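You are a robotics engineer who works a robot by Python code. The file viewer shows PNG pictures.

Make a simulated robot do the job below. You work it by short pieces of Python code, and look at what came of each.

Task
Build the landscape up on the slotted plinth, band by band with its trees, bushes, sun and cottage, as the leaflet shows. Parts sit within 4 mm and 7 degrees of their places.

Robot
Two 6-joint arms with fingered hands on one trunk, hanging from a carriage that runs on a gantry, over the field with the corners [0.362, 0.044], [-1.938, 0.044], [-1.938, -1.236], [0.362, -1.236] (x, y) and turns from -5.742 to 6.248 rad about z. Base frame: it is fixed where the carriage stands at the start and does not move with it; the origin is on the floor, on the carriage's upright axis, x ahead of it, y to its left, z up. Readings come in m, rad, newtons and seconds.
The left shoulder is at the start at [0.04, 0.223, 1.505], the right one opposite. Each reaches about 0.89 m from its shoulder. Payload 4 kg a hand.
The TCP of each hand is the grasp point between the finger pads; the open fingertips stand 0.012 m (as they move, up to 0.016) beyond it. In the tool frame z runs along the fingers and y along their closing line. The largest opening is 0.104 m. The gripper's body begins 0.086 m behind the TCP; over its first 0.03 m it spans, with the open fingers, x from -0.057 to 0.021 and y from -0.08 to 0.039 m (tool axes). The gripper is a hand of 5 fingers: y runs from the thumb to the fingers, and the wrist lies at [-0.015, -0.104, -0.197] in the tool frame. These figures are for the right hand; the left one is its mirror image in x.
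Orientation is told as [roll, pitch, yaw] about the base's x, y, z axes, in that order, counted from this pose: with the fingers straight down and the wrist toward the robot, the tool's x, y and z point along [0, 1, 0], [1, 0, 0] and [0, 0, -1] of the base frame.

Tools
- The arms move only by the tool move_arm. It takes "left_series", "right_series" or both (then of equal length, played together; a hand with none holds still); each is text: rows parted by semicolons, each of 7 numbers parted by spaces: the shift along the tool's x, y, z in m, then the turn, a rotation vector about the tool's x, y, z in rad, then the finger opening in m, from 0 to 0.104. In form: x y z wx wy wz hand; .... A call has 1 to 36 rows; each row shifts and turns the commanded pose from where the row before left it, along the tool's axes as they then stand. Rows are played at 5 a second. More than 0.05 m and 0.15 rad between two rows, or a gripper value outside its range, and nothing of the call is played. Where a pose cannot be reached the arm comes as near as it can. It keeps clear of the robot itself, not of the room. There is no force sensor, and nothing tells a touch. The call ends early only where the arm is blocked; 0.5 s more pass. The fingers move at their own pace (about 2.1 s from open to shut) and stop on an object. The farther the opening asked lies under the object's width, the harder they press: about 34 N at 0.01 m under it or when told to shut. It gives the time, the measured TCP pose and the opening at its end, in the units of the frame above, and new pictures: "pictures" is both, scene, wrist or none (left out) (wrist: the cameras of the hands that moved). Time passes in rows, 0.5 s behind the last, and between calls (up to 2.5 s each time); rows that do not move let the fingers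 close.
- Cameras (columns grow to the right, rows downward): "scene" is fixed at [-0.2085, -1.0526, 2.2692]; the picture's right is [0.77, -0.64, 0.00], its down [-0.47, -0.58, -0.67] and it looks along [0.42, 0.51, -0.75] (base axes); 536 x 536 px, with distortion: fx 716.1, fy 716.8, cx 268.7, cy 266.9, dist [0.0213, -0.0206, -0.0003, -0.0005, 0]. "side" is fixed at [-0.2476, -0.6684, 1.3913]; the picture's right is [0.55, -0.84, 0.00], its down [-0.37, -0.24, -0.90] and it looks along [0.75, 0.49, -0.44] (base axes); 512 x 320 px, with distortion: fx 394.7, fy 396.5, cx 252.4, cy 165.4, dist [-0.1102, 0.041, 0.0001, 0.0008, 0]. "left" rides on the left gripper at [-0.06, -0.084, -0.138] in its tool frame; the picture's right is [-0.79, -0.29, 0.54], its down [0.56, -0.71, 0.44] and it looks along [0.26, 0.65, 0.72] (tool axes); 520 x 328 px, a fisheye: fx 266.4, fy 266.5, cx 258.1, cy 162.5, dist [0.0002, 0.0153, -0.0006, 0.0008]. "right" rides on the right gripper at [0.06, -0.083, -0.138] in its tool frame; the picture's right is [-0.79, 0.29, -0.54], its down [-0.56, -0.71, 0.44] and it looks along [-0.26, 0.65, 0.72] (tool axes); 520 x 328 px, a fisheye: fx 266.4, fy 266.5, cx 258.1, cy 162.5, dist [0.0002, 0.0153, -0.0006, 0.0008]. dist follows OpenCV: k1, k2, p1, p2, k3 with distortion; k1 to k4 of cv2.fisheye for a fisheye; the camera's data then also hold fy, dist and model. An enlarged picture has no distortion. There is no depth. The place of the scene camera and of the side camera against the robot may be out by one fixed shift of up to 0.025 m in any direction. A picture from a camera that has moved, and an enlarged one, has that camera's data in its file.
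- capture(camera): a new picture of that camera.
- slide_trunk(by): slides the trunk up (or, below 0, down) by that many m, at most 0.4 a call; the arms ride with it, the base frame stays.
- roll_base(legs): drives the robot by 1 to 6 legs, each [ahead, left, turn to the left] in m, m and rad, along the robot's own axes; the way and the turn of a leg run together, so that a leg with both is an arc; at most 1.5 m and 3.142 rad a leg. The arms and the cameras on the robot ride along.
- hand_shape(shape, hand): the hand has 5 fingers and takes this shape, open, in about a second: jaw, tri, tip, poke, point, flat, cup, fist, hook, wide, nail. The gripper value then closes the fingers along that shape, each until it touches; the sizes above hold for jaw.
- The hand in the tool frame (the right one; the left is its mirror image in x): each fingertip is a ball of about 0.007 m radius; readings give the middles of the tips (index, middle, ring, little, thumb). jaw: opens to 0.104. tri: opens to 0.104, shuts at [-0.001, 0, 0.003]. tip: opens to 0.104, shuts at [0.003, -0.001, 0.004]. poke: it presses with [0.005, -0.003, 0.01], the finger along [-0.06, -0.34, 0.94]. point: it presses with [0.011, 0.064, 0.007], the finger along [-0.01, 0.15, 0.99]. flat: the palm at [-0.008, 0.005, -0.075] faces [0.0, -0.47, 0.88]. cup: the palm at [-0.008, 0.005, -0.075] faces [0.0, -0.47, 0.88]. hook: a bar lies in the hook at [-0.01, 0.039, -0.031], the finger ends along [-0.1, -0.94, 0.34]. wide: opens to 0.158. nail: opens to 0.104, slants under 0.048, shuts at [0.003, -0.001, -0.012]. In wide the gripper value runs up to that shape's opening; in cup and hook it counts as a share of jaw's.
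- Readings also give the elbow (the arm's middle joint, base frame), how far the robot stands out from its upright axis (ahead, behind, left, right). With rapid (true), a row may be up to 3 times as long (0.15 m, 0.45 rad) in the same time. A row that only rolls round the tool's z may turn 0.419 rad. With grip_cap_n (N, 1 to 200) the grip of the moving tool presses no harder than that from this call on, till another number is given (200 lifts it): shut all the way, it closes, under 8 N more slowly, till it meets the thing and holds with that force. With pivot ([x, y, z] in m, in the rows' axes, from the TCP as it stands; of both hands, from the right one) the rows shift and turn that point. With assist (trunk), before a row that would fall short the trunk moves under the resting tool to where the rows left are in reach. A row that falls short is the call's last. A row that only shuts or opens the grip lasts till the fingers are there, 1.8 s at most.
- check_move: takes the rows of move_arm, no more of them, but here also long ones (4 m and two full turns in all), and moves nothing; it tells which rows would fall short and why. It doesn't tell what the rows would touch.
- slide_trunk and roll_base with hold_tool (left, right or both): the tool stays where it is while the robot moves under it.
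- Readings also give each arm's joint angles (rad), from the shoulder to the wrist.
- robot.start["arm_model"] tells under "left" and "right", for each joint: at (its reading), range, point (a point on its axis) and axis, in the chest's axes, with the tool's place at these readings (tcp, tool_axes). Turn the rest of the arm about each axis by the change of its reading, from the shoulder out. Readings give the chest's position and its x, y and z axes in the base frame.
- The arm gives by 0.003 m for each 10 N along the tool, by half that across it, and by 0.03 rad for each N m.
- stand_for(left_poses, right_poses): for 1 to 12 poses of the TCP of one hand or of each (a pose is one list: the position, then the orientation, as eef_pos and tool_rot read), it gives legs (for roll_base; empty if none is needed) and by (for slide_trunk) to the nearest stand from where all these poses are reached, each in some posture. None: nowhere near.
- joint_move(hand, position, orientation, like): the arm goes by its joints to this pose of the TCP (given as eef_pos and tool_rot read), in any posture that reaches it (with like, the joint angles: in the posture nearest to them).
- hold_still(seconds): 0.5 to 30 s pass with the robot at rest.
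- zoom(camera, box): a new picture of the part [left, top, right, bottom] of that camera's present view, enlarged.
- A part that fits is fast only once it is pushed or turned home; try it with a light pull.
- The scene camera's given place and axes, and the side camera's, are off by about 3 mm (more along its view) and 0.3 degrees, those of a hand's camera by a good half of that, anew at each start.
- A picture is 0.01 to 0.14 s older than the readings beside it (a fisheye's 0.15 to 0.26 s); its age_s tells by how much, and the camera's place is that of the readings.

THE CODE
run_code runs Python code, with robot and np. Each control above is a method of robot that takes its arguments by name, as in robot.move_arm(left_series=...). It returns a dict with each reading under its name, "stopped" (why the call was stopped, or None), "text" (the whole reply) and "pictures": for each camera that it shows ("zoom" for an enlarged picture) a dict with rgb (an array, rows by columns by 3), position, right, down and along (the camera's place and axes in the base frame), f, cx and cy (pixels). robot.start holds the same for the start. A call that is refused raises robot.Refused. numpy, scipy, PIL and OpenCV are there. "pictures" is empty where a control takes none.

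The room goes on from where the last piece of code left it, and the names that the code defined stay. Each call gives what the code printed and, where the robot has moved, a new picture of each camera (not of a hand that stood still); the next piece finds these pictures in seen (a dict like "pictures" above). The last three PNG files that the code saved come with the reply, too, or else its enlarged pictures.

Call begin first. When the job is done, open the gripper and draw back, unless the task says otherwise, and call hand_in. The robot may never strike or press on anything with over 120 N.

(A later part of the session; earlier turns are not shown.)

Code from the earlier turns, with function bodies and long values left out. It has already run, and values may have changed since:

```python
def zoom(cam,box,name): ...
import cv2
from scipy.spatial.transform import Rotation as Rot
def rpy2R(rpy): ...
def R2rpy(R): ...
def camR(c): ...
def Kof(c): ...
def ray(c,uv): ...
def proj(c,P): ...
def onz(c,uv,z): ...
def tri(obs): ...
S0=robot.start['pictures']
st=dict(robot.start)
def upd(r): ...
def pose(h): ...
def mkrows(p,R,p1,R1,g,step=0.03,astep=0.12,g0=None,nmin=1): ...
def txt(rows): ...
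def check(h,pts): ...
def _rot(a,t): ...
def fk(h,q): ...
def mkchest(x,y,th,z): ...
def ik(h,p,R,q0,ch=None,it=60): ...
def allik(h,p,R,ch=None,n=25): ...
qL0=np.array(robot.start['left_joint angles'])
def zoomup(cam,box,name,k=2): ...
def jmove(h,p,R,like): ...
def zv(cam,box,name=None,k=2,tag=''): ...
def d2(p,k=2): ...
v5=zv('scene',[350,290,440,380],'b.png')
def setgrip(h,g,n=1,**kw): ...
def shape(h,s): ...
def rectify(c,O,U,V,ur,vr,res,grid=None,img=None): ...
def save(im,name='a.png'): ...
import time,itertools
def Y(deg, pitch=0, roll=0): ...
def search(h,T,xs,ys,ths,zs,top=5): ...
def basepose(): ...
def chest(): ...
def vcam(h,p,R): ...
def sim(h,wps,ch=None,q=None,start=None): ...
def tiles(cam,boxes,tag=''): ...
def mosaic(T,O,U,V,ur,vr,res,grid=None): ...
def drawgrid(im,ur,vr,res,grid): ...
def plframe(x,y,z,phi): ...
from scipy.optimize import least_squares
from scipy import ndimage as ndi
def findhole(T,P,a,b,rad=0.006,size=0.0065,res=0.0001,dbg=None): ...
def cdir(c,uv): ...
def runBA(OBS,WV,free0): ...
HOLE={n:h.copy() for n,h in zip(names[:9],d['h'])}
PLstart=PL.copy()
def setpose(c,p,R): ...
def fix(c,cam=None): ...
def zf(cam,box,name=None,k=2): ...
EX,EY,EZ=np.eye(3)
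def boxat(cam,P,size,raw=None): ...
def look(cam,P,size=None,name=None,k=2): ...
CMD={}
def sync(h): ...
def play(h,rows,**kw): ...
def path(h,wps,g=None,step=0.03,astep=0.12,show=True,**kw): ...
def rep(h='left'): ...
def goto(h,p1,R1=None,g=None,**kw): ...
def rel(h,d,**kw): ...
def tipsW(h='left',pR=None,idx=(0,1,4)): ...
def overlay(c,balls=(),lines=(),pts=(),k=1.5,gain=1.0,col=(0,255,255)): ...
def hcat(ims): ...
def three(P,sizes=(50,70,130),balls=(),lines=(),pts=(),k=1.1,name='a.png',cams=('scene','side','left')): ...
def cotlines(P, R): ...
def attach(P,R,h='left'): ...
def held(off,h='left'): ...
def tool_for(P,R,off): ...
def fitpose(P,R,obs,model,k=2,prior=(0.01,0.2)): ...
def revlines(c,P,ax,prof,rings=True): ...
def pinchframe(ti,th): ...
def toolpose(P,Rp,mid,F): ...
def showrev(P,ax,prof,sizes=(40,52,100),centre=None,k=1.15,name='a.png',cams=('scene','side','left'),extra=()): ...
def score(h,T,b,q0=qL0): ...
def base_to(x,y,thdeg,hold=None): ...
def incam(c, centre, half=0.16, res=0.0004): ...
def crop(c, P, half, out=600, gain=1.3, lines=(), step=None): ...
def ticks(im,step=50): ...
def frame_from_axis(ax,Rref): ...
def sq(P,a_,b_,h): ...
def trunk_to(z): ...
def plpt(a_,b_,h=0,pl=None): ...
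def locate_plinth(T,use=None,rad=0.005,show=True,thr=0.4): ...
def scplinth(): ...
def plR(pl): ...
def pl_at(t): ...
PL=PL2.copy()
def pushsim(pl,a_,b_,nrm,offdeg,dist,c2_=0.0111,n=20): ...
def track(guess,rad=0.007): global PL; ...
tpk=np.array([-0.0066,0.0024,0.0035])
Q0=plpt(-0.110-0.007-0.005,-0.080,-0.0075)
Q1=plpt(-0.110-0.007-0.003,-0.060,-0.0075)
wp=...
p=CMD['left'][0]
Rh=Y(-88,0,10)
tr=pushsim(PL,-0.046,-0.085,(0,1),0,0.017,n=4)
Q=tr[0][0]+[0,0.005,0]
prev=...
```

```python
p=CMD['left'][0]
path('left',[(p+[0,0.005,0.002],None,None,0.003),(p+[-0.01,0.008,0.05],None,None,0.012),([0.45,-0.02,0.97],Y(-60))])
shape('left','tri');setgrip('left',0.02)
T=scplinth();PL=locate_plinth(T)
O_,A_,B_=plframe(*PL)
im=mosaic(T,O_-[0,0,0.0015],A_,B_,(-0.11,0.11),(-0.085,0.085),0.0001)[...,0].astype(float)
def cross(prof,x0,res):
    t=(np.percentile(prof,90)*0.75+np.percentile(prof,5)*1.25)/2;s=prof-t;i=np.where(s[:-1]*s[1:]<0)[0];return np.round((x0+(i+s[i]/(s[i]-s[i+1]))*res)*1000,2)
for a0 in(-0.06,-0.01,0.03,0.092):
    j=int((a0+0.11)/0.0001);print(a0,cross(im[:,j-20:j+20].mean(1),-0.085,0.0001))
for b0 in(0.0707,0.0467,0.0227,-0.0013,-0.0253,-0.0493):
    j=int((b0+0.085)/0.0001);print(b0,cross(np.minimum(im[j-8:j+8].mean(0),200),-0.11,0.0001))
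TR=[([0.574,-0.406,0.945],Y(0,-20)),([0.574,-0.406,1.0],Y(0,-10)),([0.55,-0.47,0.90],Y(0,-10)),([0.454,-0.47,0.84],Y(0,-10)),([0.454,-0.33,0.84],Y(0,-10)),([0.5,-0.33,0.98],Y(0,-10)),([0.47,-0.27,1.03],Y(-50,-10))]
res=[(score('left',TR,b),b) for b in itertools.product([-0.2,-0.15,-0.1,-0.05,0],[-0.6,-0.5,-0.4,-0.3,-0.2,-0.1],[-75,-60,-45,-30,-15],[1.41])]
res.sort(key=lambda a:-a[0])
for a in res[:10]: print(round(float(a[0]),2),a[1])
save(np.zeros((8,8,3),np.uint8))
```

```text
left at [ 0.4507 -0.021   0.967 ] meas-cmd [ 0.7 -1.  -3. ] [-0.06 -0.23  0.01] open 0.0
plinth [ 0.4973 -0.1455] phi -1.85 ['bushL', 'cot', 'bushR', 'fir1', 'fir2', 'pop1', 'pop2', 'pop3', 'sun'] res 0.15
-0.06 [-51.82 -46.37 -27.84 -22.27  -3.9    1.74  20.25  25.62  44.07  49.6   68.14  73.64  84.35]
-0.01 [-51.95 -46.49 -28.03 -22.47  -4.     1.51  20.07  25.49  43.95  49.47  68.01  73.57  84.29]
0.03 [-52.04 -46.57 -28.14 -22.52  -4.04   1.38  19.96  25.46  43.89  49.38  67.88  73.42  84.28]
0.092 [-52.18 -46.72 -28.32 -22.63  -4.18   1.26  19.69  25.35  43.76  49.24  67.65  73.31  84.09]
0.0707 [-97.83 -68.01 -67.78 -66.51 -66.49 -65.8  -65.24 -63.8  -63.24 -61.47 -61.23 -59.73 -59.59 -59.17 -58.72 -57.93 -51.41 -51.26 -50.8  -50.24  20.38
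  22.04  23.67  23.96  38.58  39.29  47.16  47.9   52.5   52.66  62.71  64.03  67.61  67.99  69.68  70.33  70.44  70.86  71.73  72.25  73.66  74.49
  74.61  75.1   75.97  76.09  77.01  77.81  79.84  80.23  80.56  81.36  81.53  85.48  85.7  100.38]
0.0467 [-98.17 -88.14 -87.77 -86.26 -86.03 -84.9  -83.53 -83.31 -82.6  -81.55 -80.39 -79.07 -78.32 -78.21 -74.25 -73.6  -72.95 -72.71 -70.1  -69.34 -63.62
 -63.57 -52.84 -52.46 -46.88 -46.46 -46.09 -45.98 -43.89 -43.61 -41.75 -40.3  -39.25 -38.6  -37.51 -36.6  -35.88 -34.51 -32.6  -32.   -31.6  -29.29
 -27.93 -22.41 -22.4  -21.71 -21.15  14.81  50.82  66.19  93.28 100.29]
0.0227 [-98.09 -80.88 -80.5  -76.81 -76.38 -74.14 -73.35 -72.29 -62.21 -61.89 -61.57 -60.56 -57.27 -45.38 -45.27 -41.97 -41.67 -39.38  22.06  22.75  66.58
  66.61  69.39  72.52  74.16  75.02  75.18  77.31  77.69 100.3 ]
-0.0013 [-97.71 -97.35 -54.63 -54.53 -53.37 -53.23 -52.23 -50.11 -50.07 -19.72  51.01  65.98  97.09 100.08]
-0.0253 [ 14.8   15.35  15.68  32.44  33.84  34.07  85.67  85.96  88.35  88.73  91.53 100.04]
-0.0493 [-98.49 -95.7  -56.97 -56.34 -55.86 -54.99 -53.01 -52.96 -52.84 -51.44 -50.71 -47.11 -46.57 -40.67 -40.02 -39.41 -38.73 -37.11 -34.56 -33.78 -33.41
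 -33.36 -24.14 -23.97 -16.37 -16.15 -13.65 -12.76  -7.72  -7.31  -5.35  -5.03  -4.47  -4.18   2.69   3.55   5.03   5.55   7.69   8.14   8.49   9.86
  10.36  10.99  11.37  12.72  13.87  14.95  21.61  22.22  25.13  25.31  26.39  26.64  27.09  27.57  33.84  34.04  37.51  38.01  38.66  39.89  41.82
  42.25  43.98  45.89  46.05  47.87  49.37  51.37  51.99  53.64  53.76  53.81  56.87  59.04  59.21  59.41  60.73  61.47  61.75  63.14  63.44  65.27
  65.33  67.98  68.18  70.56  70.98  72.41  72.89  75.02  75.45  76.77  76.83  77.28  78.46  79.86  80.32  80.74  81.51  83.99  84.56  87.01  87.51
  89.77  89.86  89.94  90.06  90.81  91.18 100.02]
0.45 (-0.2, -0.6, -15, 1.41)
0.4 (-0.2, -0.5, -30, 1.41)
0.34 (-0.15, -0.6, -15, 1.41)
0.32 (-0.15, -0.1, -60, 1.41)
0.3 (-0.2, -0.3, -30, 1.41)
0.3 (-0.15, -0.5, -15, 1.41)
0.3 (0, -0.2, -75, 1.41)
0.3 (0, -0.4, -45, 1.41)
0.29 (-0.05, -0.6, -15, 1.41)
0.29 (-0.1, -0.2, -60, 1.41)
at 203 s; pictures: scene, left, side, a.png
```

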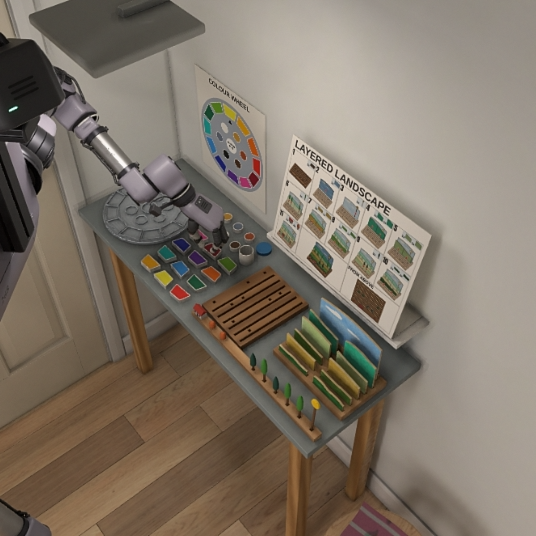

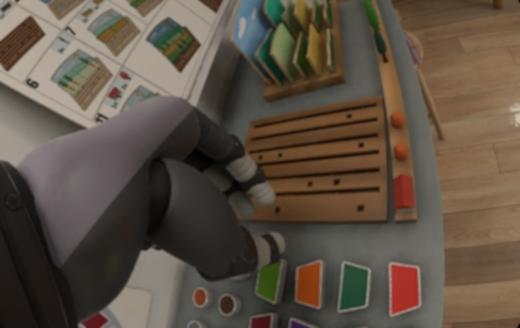

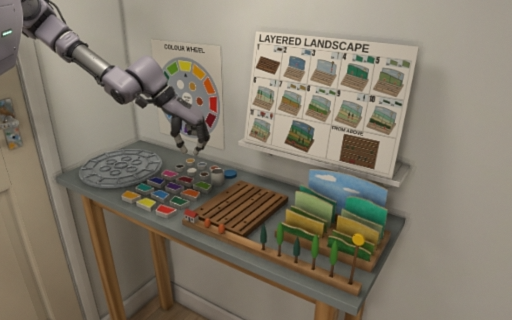

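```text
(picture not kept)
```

```python
for n in HOLE: a_,b_=HOLE[n];HOLE[n]=np.array([a_-0.0025*b_,b_+0.0025*a_])
PL=locate_plinth(T)
SLOT={i+1:0.07075-0.024*i for i in range(6)}
print({n:np.round(h*1000,1) for n,h in HOLE.items()})
def detail(T,b,h='left',q=qL0):
    ch=mkchest(b[0],b[1],np.radians(b[2]),b[3])
    for p,R in T:
        s=ik(h,p,R,q,ch,it=40);q=s['q'];print(np.round(p,3),np.round(q,2),'sv %.3f err %.4f'%(s['sv'],s['err']))
def best(T,xs,ys,ths,zs,top=6,q=qL0):
    res=[(score('left',T,b,q),b) for b in itertools.product(xs,ys,ths,zs)];res.sort(key=lambda a:-a[0])
    for a in res[:top]: print(round(float(a[0]),2),a[1])
    return res[0][1]
TS=[([0.574,-0.406,0.945],Y(0,-20)),([0.574,-0.406,1.0],Y(0,-10)),([0.574,-0.406,1.08],Y(0,-10)),([0.5,-0.4,1.09],Y(0,-10))]
b=best(TS,[-0.25,-0.2,-0.15,-0.1,-0.05],[-0.7,-0.6,-0.5,-0.4,-0.3,-0.2],[-60,-45,-30,-15,0],[1.33,1.41,1.5]);detail(TS,b)
TB=[([0.55,-0.47,0.90],Y(0,-10)),([0.454,-0.47,0.84],Y(0,-10)),([0.454,-0.33,0.84],Y(0,-10)),([0.55,-0.33,0.9],Y(0,-10)),([0.5,-0.33,0.99],Y(0,-10))]
b=best(TB,[-0.25,-0.2,-0.15,-0.1,-0.05],[-0.7,-0.6,-0.5,-0.4,-0.3,-0.2,-0.1],[-60,-45,-30,-15],[1.33,1.41]);detail(TB,b)
```

```text
plinth [ 0.4973 -0.1455] phi -1.99 ['bushL', 'cot', 'bushR', 'fir1', 'fir2', 'pop1', 'pop2', 'pop3', 'sun'] res 0.15
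{'bushL': array([-86.1, -71.2]), 'cot': array([-30.1, -71.2]), 'bushR': array([ 79.8, -71.3]), 'fir1': array([ 11.9, -37.2]), 'fir2': array([ 47.8, -37.2]), 'pop1': array([-74.2,  10.8]), 'pop2': array([-40.1,  10.8]), 'pop3': array([77.9, 10.9]), 'sun': array([61.9, 58.9])}
1.11 (-0.15, -0.2, -60, 1.41)
1.08 (-0.25, -0.5, -30, 1.33)
1.08 (-0.2, -0.3, -45, 1.33)
1.06 (-0.25, -0.2, -60, 1.33)
1.06 (-0.2, -0.7, -15, 1.33)
1.04 (-0.2, -0.6, -15, 1.33)
[ 0.574 -0.406  0.945] [ 0.21  0.28  0.    1.28 -0.66 -1.04  1.27] sv 0.111 err 0.0000
[ 0.574 -0.406  1.   ] [ 0.28  0.36  0.    1.46 -0.35 -1.31  1.04] sv 0.130 err 0.0000
[ 0.574 -0.406  1.08 ] [ 0.35  0.41  0.    1.62 -0.28 -1.51  0.94] sv 0.125 err 0.0000
[ 0.5  -0.4   1.09] [ 0.26  0.29  0.    1.86 -0.41 -1.65  0.9 ] sv 0.118 err 0.0000
0.93 (-0.2, -0.7, -15, 1.33)
0.9 (-0.2, -0.4, -45, 1.41)
0.87 (-0.15, -0.7, -15, 1.33)
0.86 (-0.2, -0.2, -60, 1.33)
0.82 (-0.25, -0.5, -30, 1.33)
0.81 (-0.25, -0.4, -45, 1.41)
[ 0.55 -0.47  0.9 ] [ 0.5   0.23  0.    1.21  0.04 -0.91  0.23] sv 0.125 err 0.0000
[ 0.454 -0.47   0.84 ] [ 0.17  0.22  0.    1.48 -0.02 -0.87  0.32] sv 0.123 err 0.0000
[ 0.454 -0.33   0.84 ] [ 0.1   0.55  0.    1.41  0.35 -0.73  0.27] sv 0.101 err 0.0000
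[ 0.55 -0.33  0.9 ] [ 0.48  0.51  0.    1.12  0.4  -0.83  0.06] sv 0.093 err 0.0000
[ 0.5  -0.33  0.99] [ 0.29  0.68  0.    1.59  0.46 -1.08  0.29] sv 0.110 err 0.0000
at 203 s; pictures: none, as the robot has not moved
```

```python
goto('left',[0.47,-0.08,1.03],Y(-40))
base_to(-0.15,-0.22,-60)
path('left',[([0.48,-0.37,1.02],Y(0,-10)),([0.55,-0.406,0.99],Y(0,-20))],g=0.014)
V=three([0.575,-0.40,0.96],sizes=(90,100,200))
w=zf('left',[270,150,420,300],'b.png',k=1.7)
```

```text
left at [ 0.47   -0.0817  1.0289] meas-cmd [ 0.  -1.7 -1.1] [ 0.04 -0.04  0.24] open 0.0192
base [ -0.151  -0.218 -60.058   1.411] left [0.3767, -0.3729, 1.0282] [0.002, -0.001, -0.956]
left at [ 0.5505 -0.4059  0.9925] meas-cmd [0.5 0.1 2.5] [ 0.    0.   -0.34] open 0.015
at 209 s; pictures: scene, right, left, side, a.png, b.png
```

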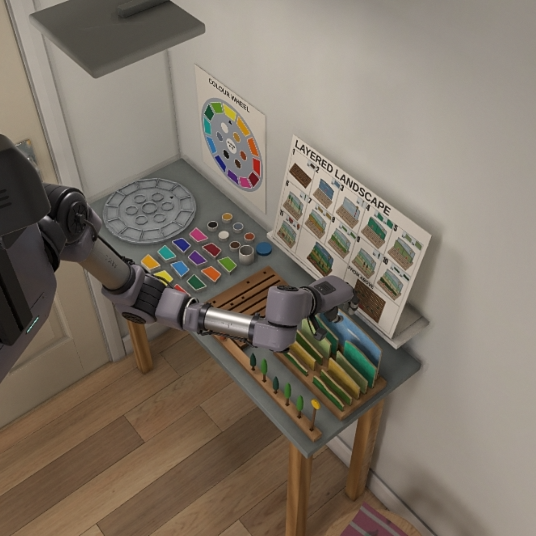

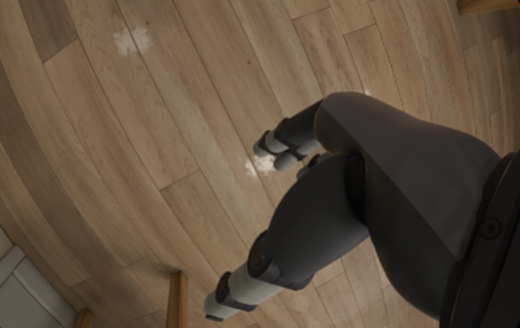

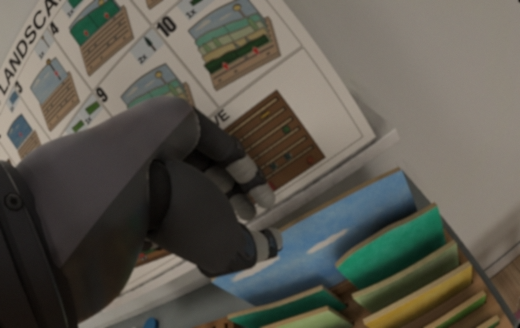

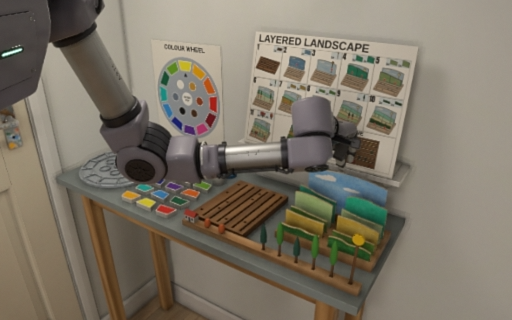

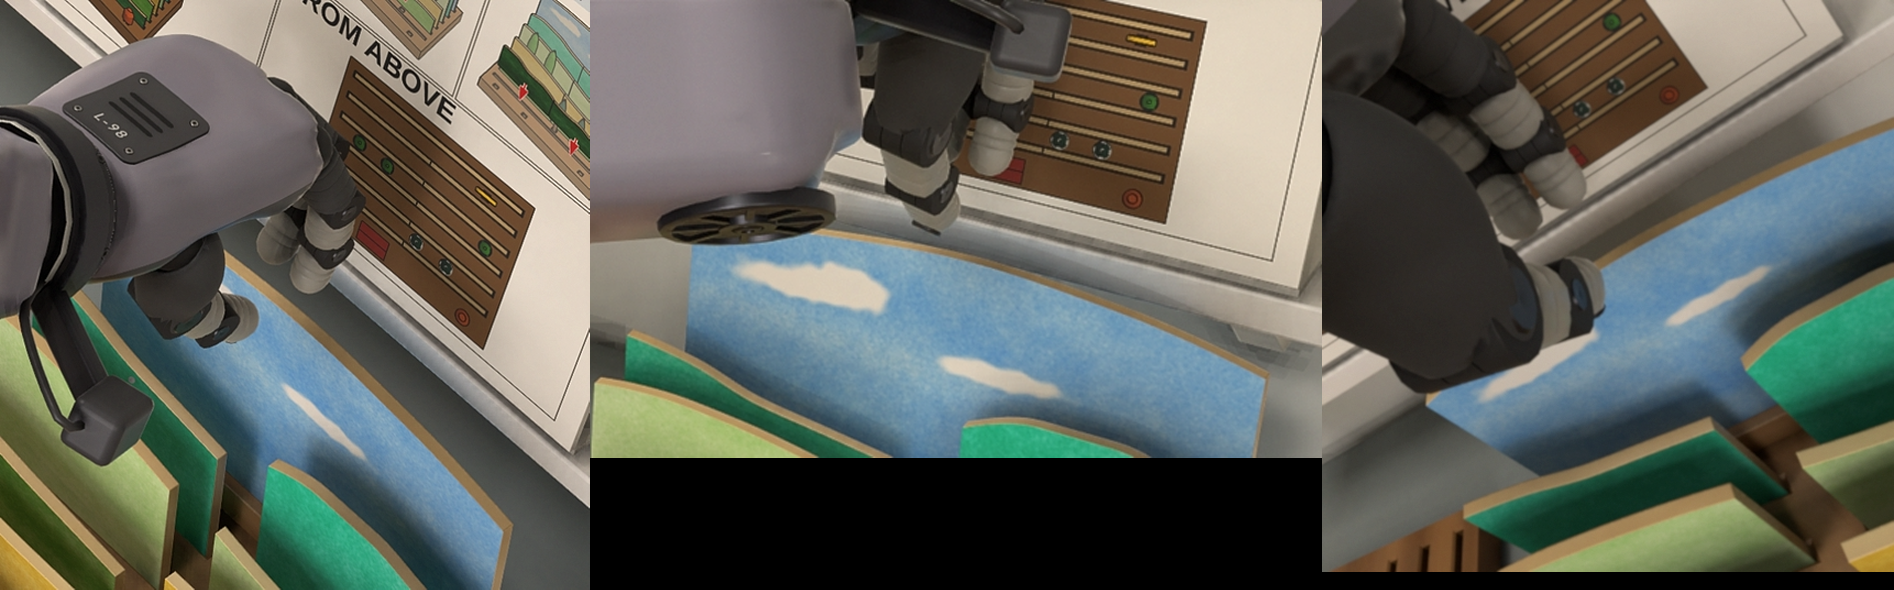

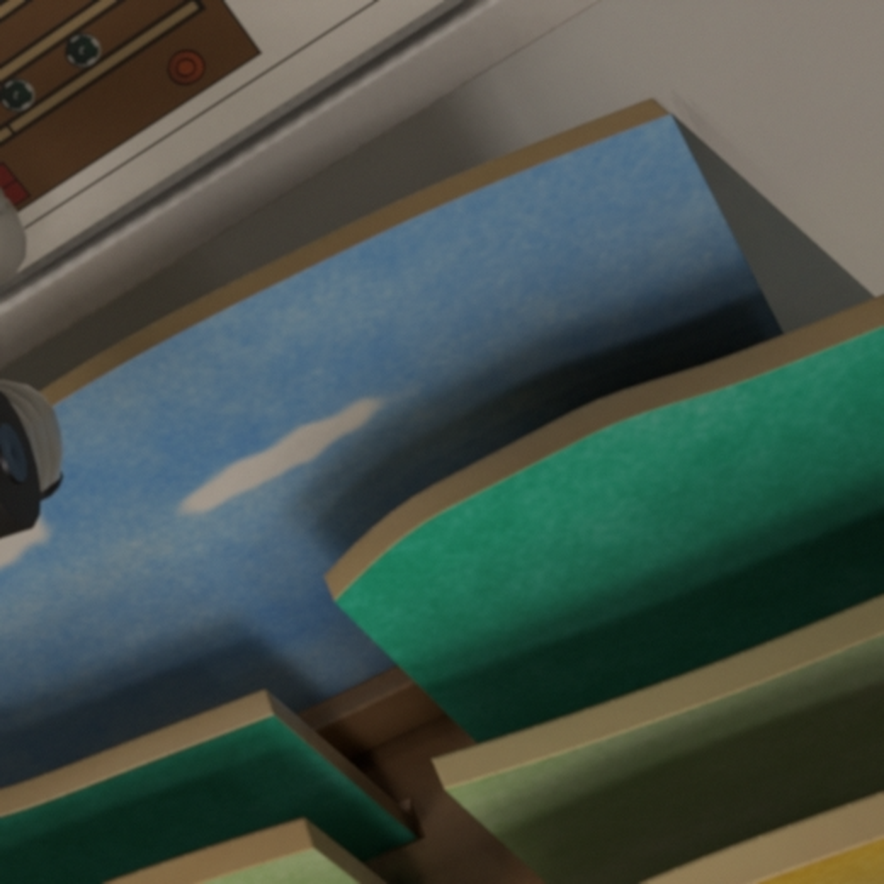

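```python
c=fix(v5);print(onz(c,d2((367,727)),0.9374),onz(c,d2((386,718)),0.9374),onz(c,d2((304,939)),0.902),onz(c,d2((321,930)),0.902))
print(onz(w,d2((672,115),1.7),0.9374),onz(w,d2((654,98),1.7),0.9374))
midT=np.array([0.001,0,0.0035])
Rg=Y(0,-20);Pg=np.array([0.5748,-0.4066,0.9415])
p1=Pg-Rg@midT
path('left',[(p1+[-0.001,0,0.022],Rg),(p1+[-0.001,0,0.012],Rg,None,0.005)],g=0.013)
tw=tipsW();print(tw)
V=three(tw.mean(0),sizes=(45,55,110),balls=[(t,0.007) for t in tw])
```

```text
[ 0.5724 -0.5065  0.9374] [ 0.5767 -0.5074  0.9374] [ 0.5489 -0.5185  0.902 ] [ 0.5529 -0.5191  0.902 ]
[ 0.5731 -0.5047  0.9374] [ 0.578  -0.5048  0.9374]
left at [ 0.5723 -0.4068  0.9588] meas-cmd [-0.3  0.8  2. ] [ 0.    0.   -0.34] open 0.0126
[[ 0.5856 -0.4136  0.959 ]
 [ 0.5866 -0.3968  0.9599]
 [ 0.5588 -0.4067  0.9503]]
at 211 s; pictures: scene, left, side, a.png
```

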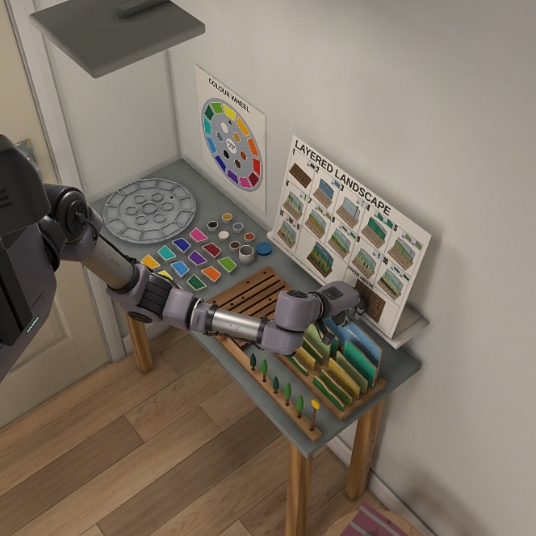

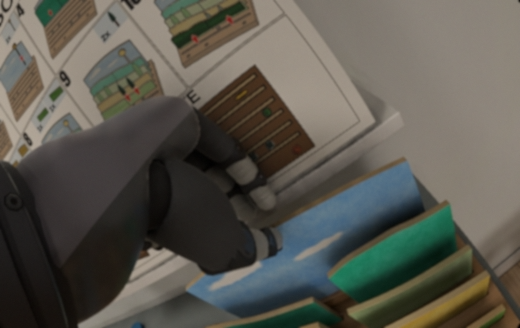

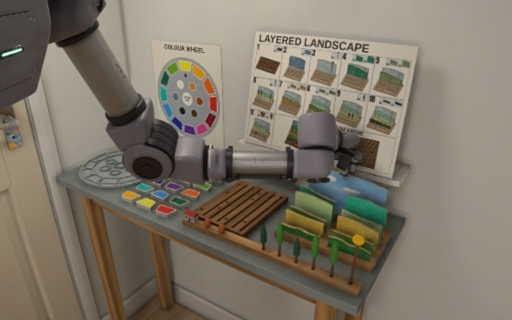

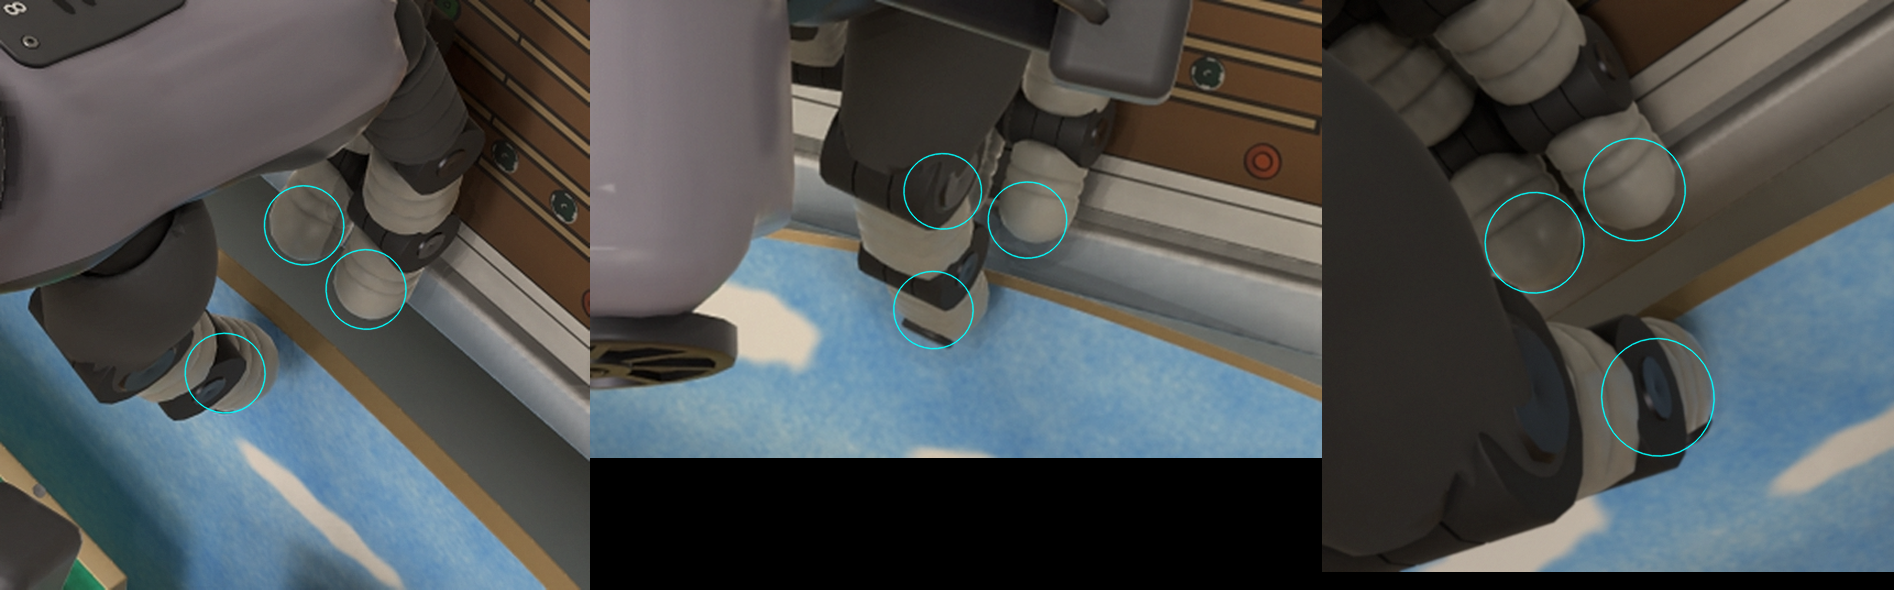

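```python
rel('left',[0,0,-0.0155],step=0.004)
print(tipsW())
rel('left',[0.0012,0,0],g=0.0,grip_cap_n=8);setgrip('left',0.0,n=2,grip_cap_n=8)
print(st['left_opening'],np.array(st['left_fingertips'])[[0,1,4]])
# band model: origin at the middle of its lower edge, x = back, y = left, z = up
DEPTH=0.015
def bandlines(P,R,w,prof,t=0.0045,both=False):
    ys=np.linspace(w/2,-w/2,len(prof));L=[]
    for sx in((-1,1) if both else(-1,)):
        o=[(sx*t/2,w/2,0)]+[(sx*t/2,y,DEPTH+h/1000) for y,h in zip(ys,prof)]+[(sx*t/2,-w/2,0),(sx*t/2,w/2,0)];L.append(np.array(P)+np.array(o)@R.T)
    return L
SKY=[116.3,122,126.3,128.8,129.6,128.8,126.3,122,116.3]
offB=attach([0.5748,-0.4066,0.821-DEPTH],np.eye(3))
rel('left',[0,0,0.012],step=0.004)
P,R=held(offB)
V=three(P+[0,-0.02,0.08],sizes=(130,130,260),lines=bandlines(P,R,0.1996,SKY))
```

```text
left at [ 0.5726 -0.4073  0.9437] meas-cmd [-0.   0.3  2.4] [ 0.    0.   -0.34] open 0.0126
[[ 0.5859 -0.4141  0.9439]
 [ 0.5862 -0.3976  0.9446]
 [ 0.5591 -0.4072  0.9352]]
left at [ 0.5745 -0.4076  0.9437] meas-cmd [0.7 0.  2.4] [-0.11  0.   -0.38] open 0.0
0.0 [[-0.006   0.0086  0.0037]
 [ 0.0101  0.0088  0.0041]
 [ 0.0004 -0.0066  0.0032]]
left at [ 0.5749 -0.4072  0.9547] meas-cmd [1.1 0.4 1.4] [-0.05  0.12 -0.25] open 0.0
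at 214 s; pictures: scene, left, side, a.png
```

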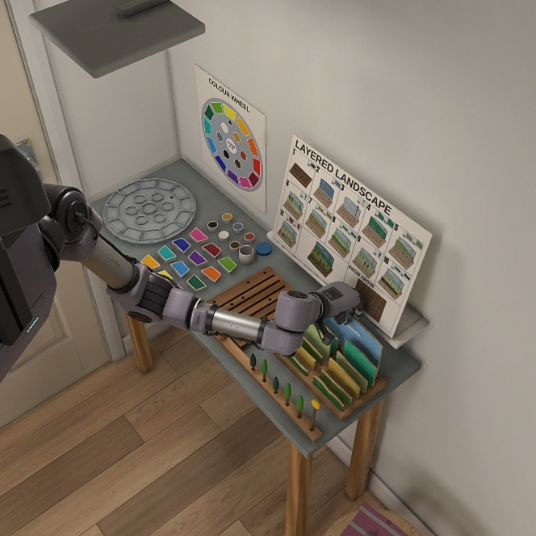

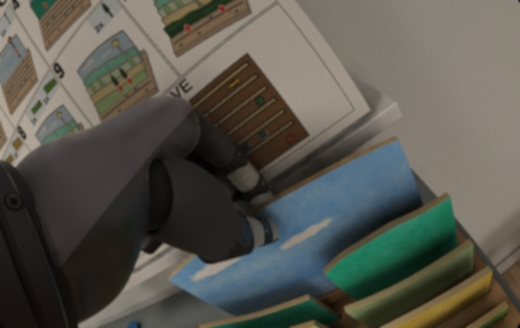

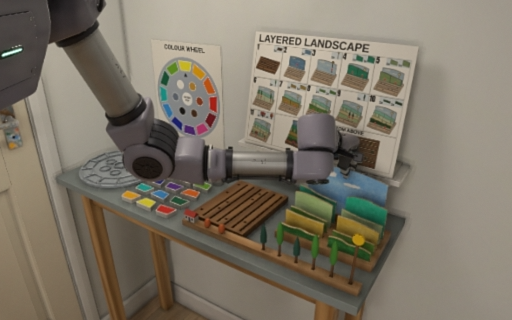

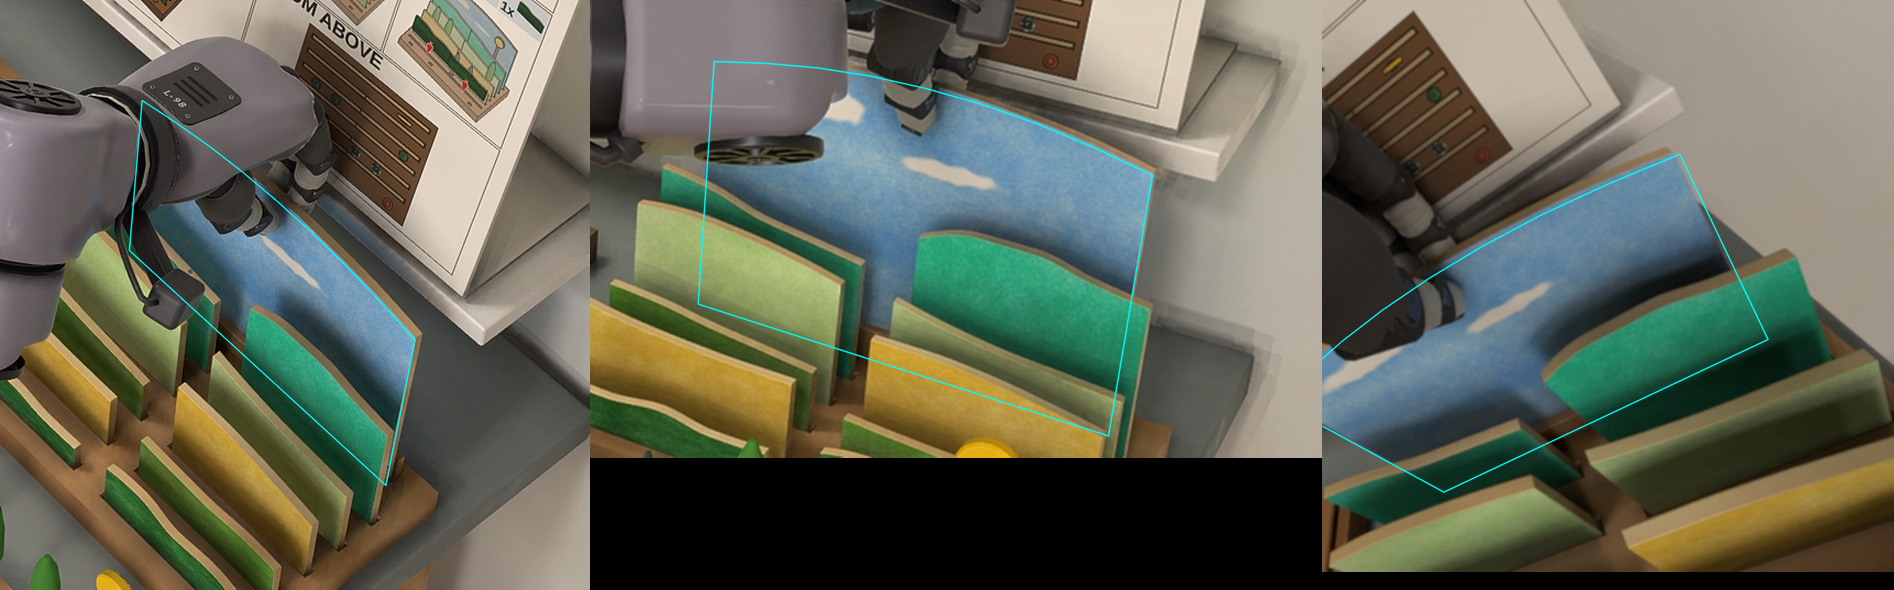

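```python
rel('left',[0,0,0.035],step=0.005)
P,R=held(offB)
V=three(P+[0,-0.02,0.08],sizes=(130,130,260),lines=bandlines(P,R,0.1996,SKY))
```

```text
left at [ 0.5728 -0.4059  0.99  ] meas-cmd [-1.   1.7  1.7] [-0.16  0.12 -0.29] open 0.0003
at 216 s; pictures: scene, left, side, a.png
```

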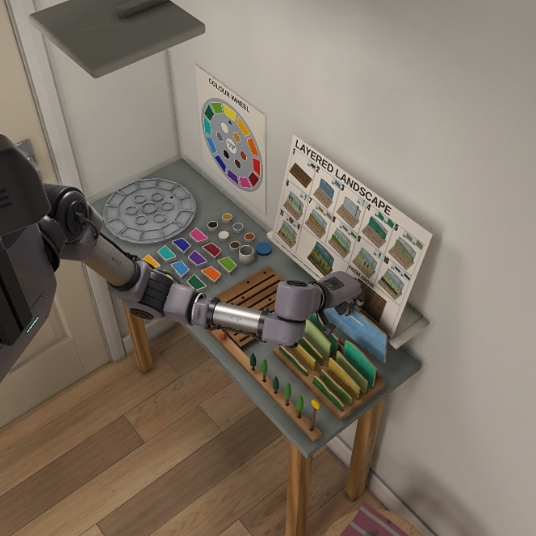

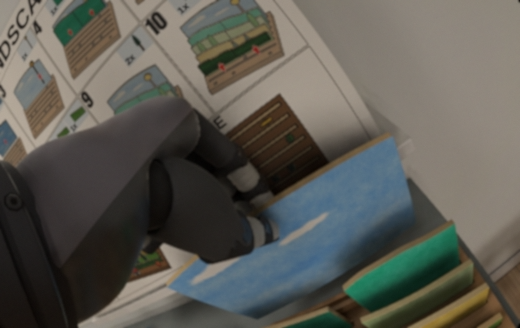

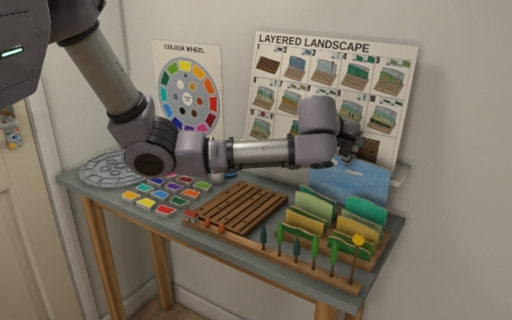

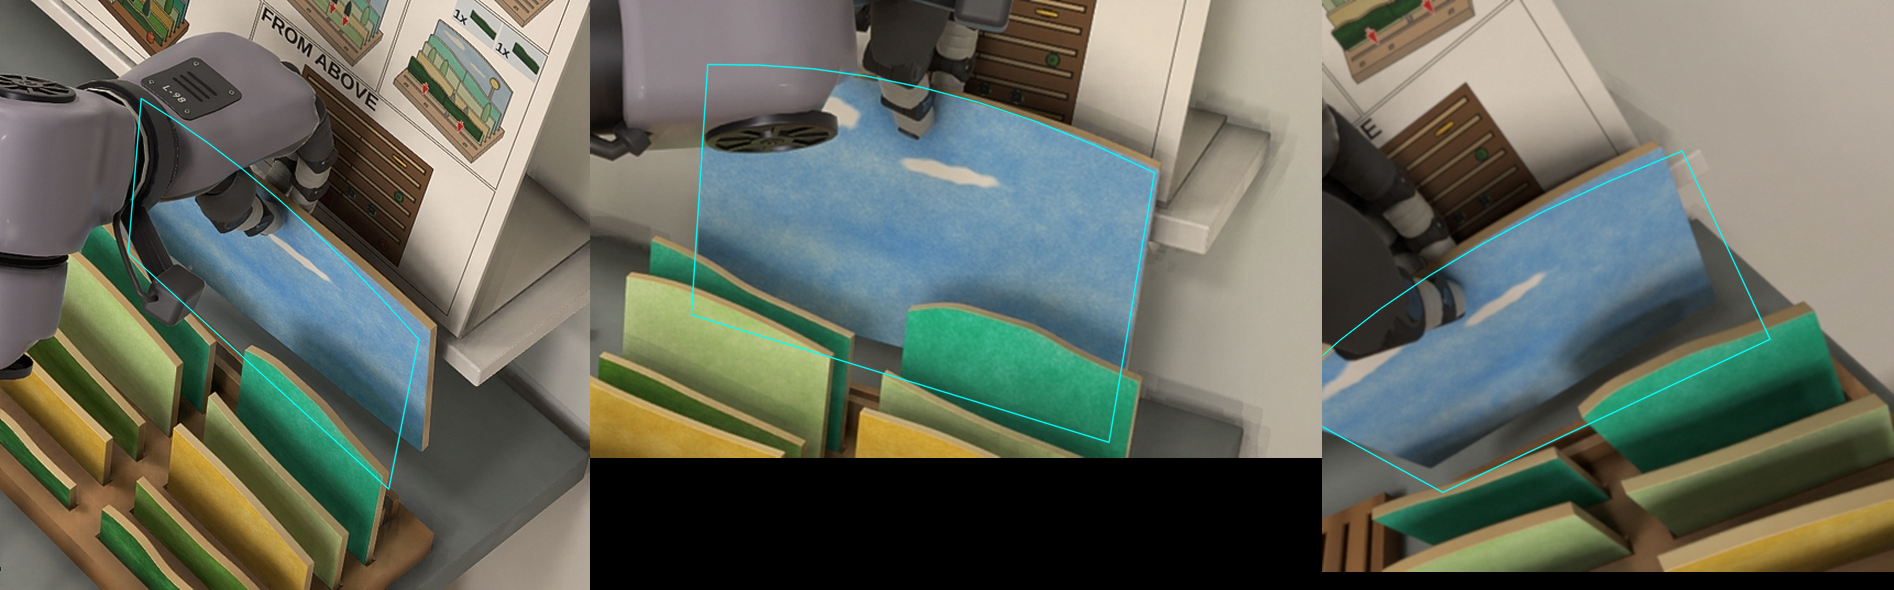

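```python
p,R=CMD['left']
path('left',[(p+[-0.007,0,0.005],Y(0,-10),None,0.004),(p+[-0.008,0,0.10],None,None,0.012),([0.50,-0.39,1.095],None,None,0.015)],astep=0.04)
def sample(T,P):
    sh=P.shape[:-1];P=P.reshape(-1,3);out=np.full((len(P),3),np.nan,np.float32);best=np.full(len(P),1.0)
    for c in T:
        uv=proj(c,P).astype(np.float32);H,W=c['rgb'].shape[:2]
        m=np.minimum(np.minimum(uv[:,0],W-1-uv[:,0]),np.minimum(uv[:,1],H-1-uv[:,1]));k=m>best
        if k.any():
            if 'lg' not in c: c['lg']=np.log(cv2.GaussianBlur(c['rgb'].astype(np.float32),(0,0),0.8)+6)
            out[k]=np.stack([ndi.map_coordinates(c['lg'][...,j],[uv[k,1],uv[k,0]],order=1) for j in range(3)],1);best[k]=m[k]
    return out.reshape(*sh,3)
def pick_tile(T,X):
    best=np.full(len(X),-1e9);idx=np.zeros(len(X),int)
    for i,c in enumerate(T):
        uv=proj(c,X);H,W=c['rgb'].shape[:2];m=np.minimum(np.minimum(uv[:,0],W-1-uv[:,0]),np.minimum(uv[:,1],H-1-uv[:,1]));k=m>best;idx[k]=i;best[k]=m[k]
    return idx
def search(T,X,D,N,rng,scorefn,res=0.0001):
    # X points, D edge directions, N outward side; search across the edge as seen from the camera
    o=T[0]['position'];v=X-o;v/=np.linalg.norm(v,axis=1)[:,None];M=np.cross(v,D);M/=np.linalg.norm(M,axis=1)[:,None];M*=np.sign((M*N).sum(1))[:,None]
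    w=6;n=int(rng/res)+w+1;s=np.arange(-n,n+1)*res
    G=X[:,None,None]+M[:,None,None]*s[None,:,None,None]+D[:,None,None]*np.array([-0.0005,0,0.0005])[None,None,:,None]
    C=np.full((len(X),len(s),3),np.nan,np.float32);idx=pick_tile(T,X)
    for i in set(idx): C[idx==i]=sample([T[i]],G[idx==i]).mean(2)
    cs=np.concatenate([np.zeros((len(X),1,3)),np.cumsum(C,1)],1);j=np.arange(w,len(s)-w)
    inner=(cs[:,j]-cs[:,j-w])/w;outer=(cs[:,j+w+1]-cs[:,j+1])/w
    sc_=np.nan_to_num(scorefn(inner,outer),nan=0);k=sc_.argmax(1);r_=np.arange(len(X));ok=(k>0)&(k<len(j)-1)&(sc_[r_,k]>0)
    k=np.clip(k,1,len(j)-2);a_,b_,c_=sc_[r_,k-1],sc_[r_,k],sc_[r_,k+1];dx=np.clip(0.5*(a_-c_)/np.minimum(a_-2*b_+c_,-1e-9),-0.5,0.5)
    return X+M*(s[j[k]]+dx*res)[:,None],np.where(ok,b_,0)
def chroma(l): return np.stack([l[...,0]-l[...,1],l[...,1]-l[...,2]],-1)
def band_edges(w,prof,t=0.0045,side=-1,top=True,step=0.004):
    X=[];D=[];N=[];x=side*t/2
    for y in np.arange(-w/2+0.003,w/2-0.002,step): X.append((x,y,0));D.append((0,1,0));N.append((0,0,-1))
    for sg,h in((1,prof[0]),(-1,prof[-1])):
        for z in np.arange(0.003,DEPTH+h/1000-0.002,step): X.append((x,sg*w/2,z));D.append((0,0,1));N.append((0,sg,0))
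    if top:
        from scipy.interpolate import CubicSpline
        cs=CubicSpline(np.linspace(-w/2,w/2,len(prof)),DEPTH+np.array(prof[::-1])/1000)
        for y in np.arange(-w/2+0.003,w/2-0.002,step):
            d=np.array([0,1,cs(y,1)]);d/=np.linalg.norm(d);X.append((x,y,cs(y)));D.append(d);N.append((0,-d[2],d[1]))
    return np.array(X,float),np.array(D,float),np.array(N,float)
def fit_band(Ts,P,R,B,rngs=(0.006,0.003,0.0015,0.001),prior=(0.01,0.1),show=True,tol=0.28,top=True):
    X,D,N=band_edges(B['w'],B['prof'],top=top);P0,R0_=P.copy(),R.copy();used=[]
    gy,gz=np.meshgrid(np.linspace(-0.4,0.4,12)*B['w'],np.linspace(0.15,0.85,6)*(DEPTH+min(B['prof'])/1000));inn=np.c_[np.full(gy.size,-0.00225),gy.ravel(),gz.ravel()]
    for rng in rngs:
        obs=[]
        for T in Ts:
            ch=chroma(sample(T,P+inn@R.T));ch=ch[np.isfinite(ch[:,0])];ch=ch[np.linalg.norm(ch-B['ch'],axis=1)<0.45]
            if len(ch)<4: continue
            ref=np.median(ch,0)
            def fn(i,o):
                di=np.linalg.norm(chroma(i)-ref,axis=-1);g=np.sqrt(((chroma(i)-chroma(o))**2).sum(-1)+0.25*(i.mean(-1)-o.mean(-1))**2)
                return g*np.clip((tol*1.6-di)/(tol*0.6),0,1)
            Q,sc_=search(T,P+X@R.T,D@R.T,N@R.T,rng,fn);k=sc_>0.12
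            v=Q[k]-T[0]['position'];obs.append((T[0]['position'],v/np.linalg.norm(v,axis=1)[:,None],k,Q))
        def res(x):
            Rn=Rot.from_rotvec(x[3:]).as_matrix()@R0_;r=[]
            for o,v,k,Q in obs:
                m=np.cross(v,D[k]@Rn.T);m/=np.linalg.norm(m,axis=1)[:,None];r.append(((P0+x[:3]+X[k]@Rn.T-o)*m).sum(1)/0.0003)
            return np.concatenate(r+[x[:3]/prior[0],x[3:]/prior[1]])
        x0=np.r_[P-P0,Rot.from_matrix(R@R0_.T).as_rotvec()]
        s=least_squares(res,x0,x_scale=[0.001]*3+[0.01]*3,loss='cauchy',f_scale=max(1,rng/0.0012));P=P0+s.x[:3];R=Rot.from_rotvec(s.x[3:]).as_matrix()@R0_
    f=s.fun[:-6]
    if show: print('band fit d',np.round(s.x[:3]*1000,1),'rot',np.round(np.degrees(s.x[3:]),1),'n',[int(o[2].sum()) for o in obs],'inliers',int((abs(f)<1.5).sum()),'med mm',round(float(np.median(abs(f))*0.3),2))
    B['last']=[o[3][o[2]] for o in obs]
    return P,R
def cover(cam,P,size,raw=None,margin=8):
    # enlarged tiles that cover the points P
    c=fix(dict(S0[cam],cam=cam)) if cam in('scene','side') else fix(dict(raw or robot.capture(camera=cam)['pictures'][cam],cam=cam))
    uv=proj(c,P);H,W=S0[cam]['rgb'].shape[:2];lo=np.maximum(uv.min(0)-margin,0);hi=np.minimum(uv.max(0)+margin,[W,H]);sz=np.array([size,size if cam!='side' else int(size*0.625)]);out=[]
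    n=np.maximum(1,np.ceil((hi-lo-sz)/(sz*0.85)).astype(int)+1)
    for i in range(n[0]):
        for j in range(n[1]):
            f=np.array([i/(n[0]-1) if n[0]>1 else 0.5,j/(n[1]-1) if n[1]>1 else 0.5]);x=np.clip(lo+(hi-lo-sz)*f,0,np.array([W,H])-sz).astype(int)
            out.append(zf(cam,[x[0],x[1],x[0]+sz[0],x[1]+sz[1]]))
    return out
def wide(T,P,size=900):
    # one pinhole picture of the tiles T that shows the points P
    o=T[0]['position'];v=(P-o)/np.linalg.norm(P-o,axis=1)[:,None];z=v.mean(0);z/=np.linalg.norm(z);x=np.cross(-EZ,z) if abs(z[2])<0.99 else EX;x/=np.linalg.norm(x);y=np.cross(z,x)
    u=(v@x)/(v@z);w_=(v@y)/(v@z);m=0.06*max(np.ptp(u),np.ptp(w_));ur=(u.min()-m,u.max()+m);vr=(w_.min()-m,w_.max()+m);res=max(ur[1]-ur[0],vr[1]-vr[0])/size
    return dict(rgb=mosaic(T,o+z,x,y,ur,vr,res),position=o,right=x,down=y,along=z,f=1/res,cx=-ur[0]/res,cy=-vr[0]/res,fixed=True,cam=T[0]['cam'])
BANDS={'sky':dict(w=0.1996,prof=SKY,ch=np.array([-0.33,-0.28]))}
offB=(offB[0],offB[1]);p,Rt=CMD['left']
top=p+Rt@midT;P=top-[0,0,0.1355];R=_rot(EZ,0.04);B=BANDS['sky']
L=bandlines(P,R,B['w'],B['prof'])[0]
Ts=[cover('scene',L,90),cover('side',L,86),cover('left',L,130)]
P,R=fit_band(Ts,P,R,B,rngs=(0.012,0.006,0.003,0.0015,0.001))
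L=bandlines(P,R,B['w'],B['prof'])[0]
save(hcat([overlay(wide(T,L,640),lines=[L],pts=q_,k=1,gain=1.2) for T,q_ in zip(Ts,B['last'])]))
```

```text
left at [ 0.5008 -0.3883  1.0963] meas-cmd [0.8 1.7 1.3] [ 0.11 -0.2  -0.27] open 0.0002
band fit d [ 6.3 -0.9  4.4] rot [-0.3 -2.5 -1.1] n [128, 157, 131] inliers 319 med mm 0.24
at 220 s; pictures: scene, left, side, a.png
```

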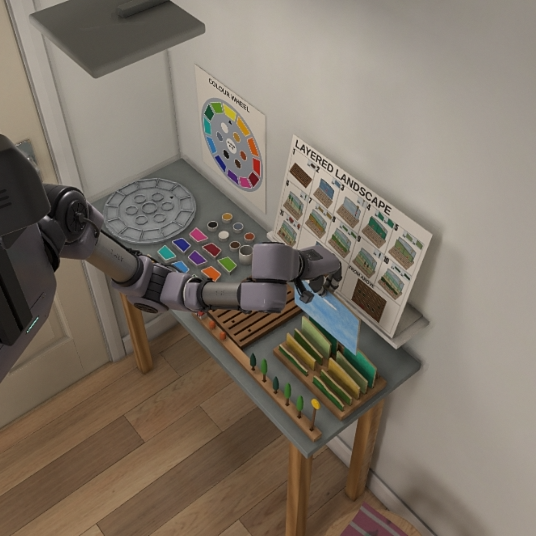

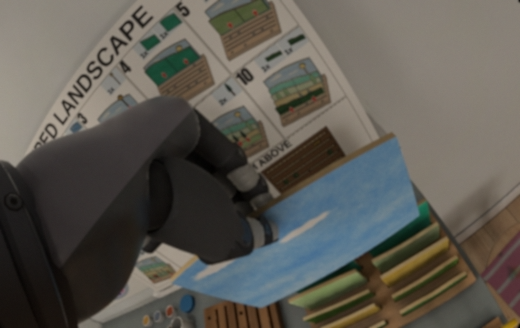

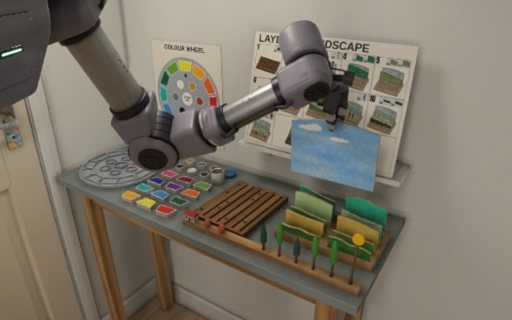

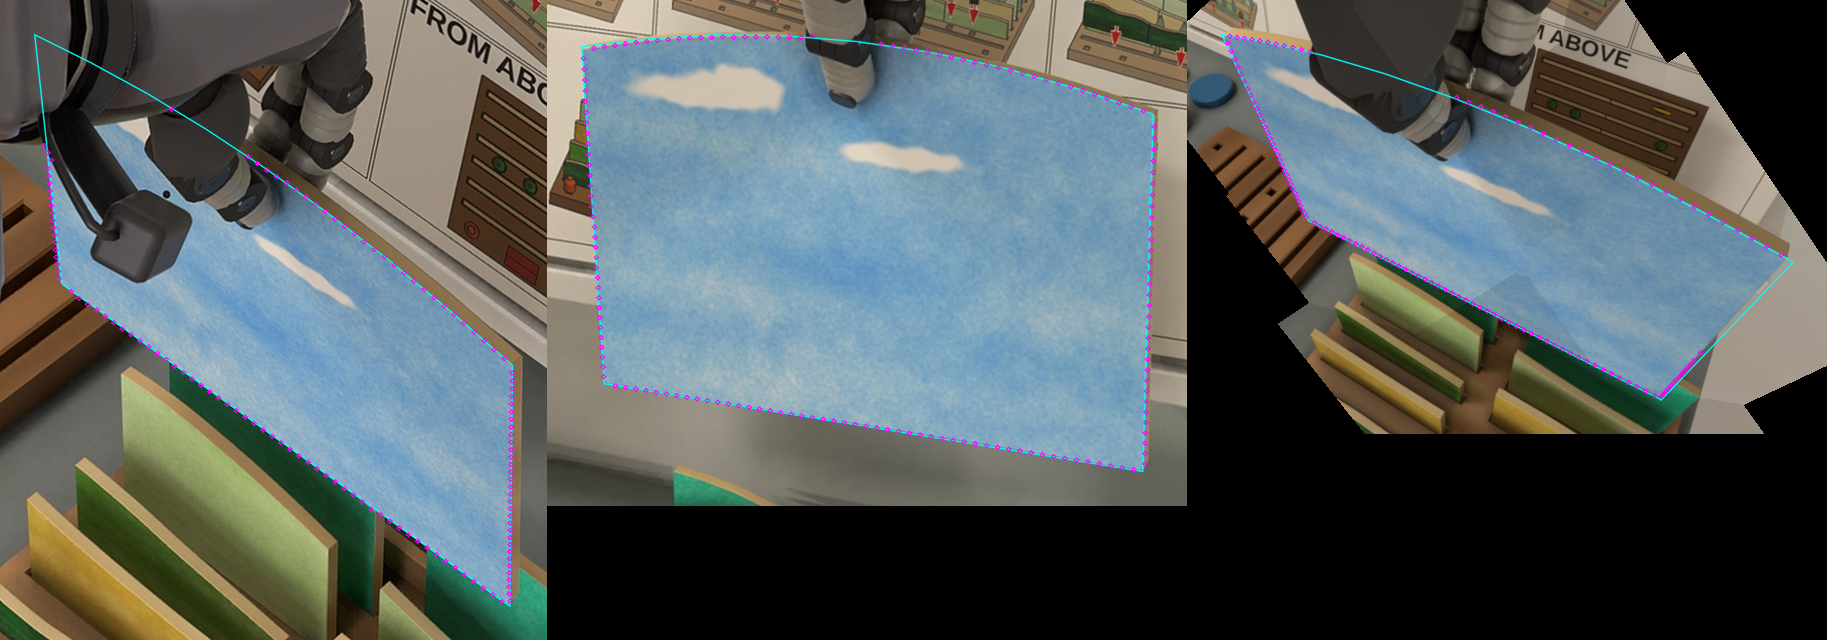

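```python
def outline_stats(Ts,P,R,B):
    for T,Q in zip(Ts,B['last']):
        o=T[0]['position'];v=Q-o;n=R[:,0];t=((P-R[:,0]*0.00225-o)@n)/(v@n);Z=(o+v*t[:,None]-P)@R
        w=B['w'];hs=DEPTH+np.interp(Z[:,1],np.linspace(-w/2,w/2,len(B['prof'])),np.array(B['prof'][::-1])/1000)
        from scipy.interpolate import CubicSpline
        hs=CubicSpline(np.linspace(-w/2,w/2,len(B['prof'])),DEPTH+np.array(B['prof'][::-1])/1000)(Z[:,1])
        bot=(abs(Z[:,2])<0.002)&(abs(Z[:,1])<w/2-0.002);le=(abs(Z[:,1]-w/2)<0.002)&(Z[:,2]>0.002);ri=(abs(Z[:,1]+w/2)<0.002)&(Z[:,2]>0.002);tp=(abs(Z[:,2]-hs)<0.003)&(abs(Z[:,1])<w/2-0.002)
        m=lambda x:round(float(np.median(x))*1000,2) if len(x) else None
        print(T[0]['cam'],'bottom',m(Z[bot,2]),'left',m(Z[le,1]),'right',m(Z[ri,1]),'top',[m((Z[:,2]-hs)[tp&(abs(Z[:,1]-y)<w/8)]) for y in np.linspace(w/2,-w/2,5)])
P1,R1=fit_band(Ts[:2],P,R,B,rngs=(0.002,0.0015,0.001));outline_stats(Ts[:2],P1,R1,B)
P2,R2=fit_band(Ts[2:],P1,R1,B,rngs=(0.004,0.002,0.0015,0.001));outline_stats(Ts[2:],P2,R2,B)
print(P1,np.degrees(Rot.from_matrix(R1).as_rotvec()))
```

```text
band fit d [-0.5 -0.4  0.3] rot [ 0.  -0.   0.1] n [127, 157] inliers 255 med mm 0.17
scene bottom 0.04 left 100.24 right -99.56 top [None, 0.36, 0.73, 0.32, 0.17]
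side bottom 0.08 left 99.82 right -100.02 top [-1.05, -0.89, -0.11, -0.44, -0.28]
band fit d [ 1.2  1.3 -1.3] rot [-0.2  0.2 -0.1] n [148] inliers 146 med mm 0.08
left bottom 0.18 left 99.89 right -99.84 top [-0.18, -0.1, 0.3, -0.08, -0.05]
[ 0.5064 -0.3903  0.9608] [-0.3395 -2.5636  1.3224]
at 220 s; pictures: none, as the robot has not moved
```

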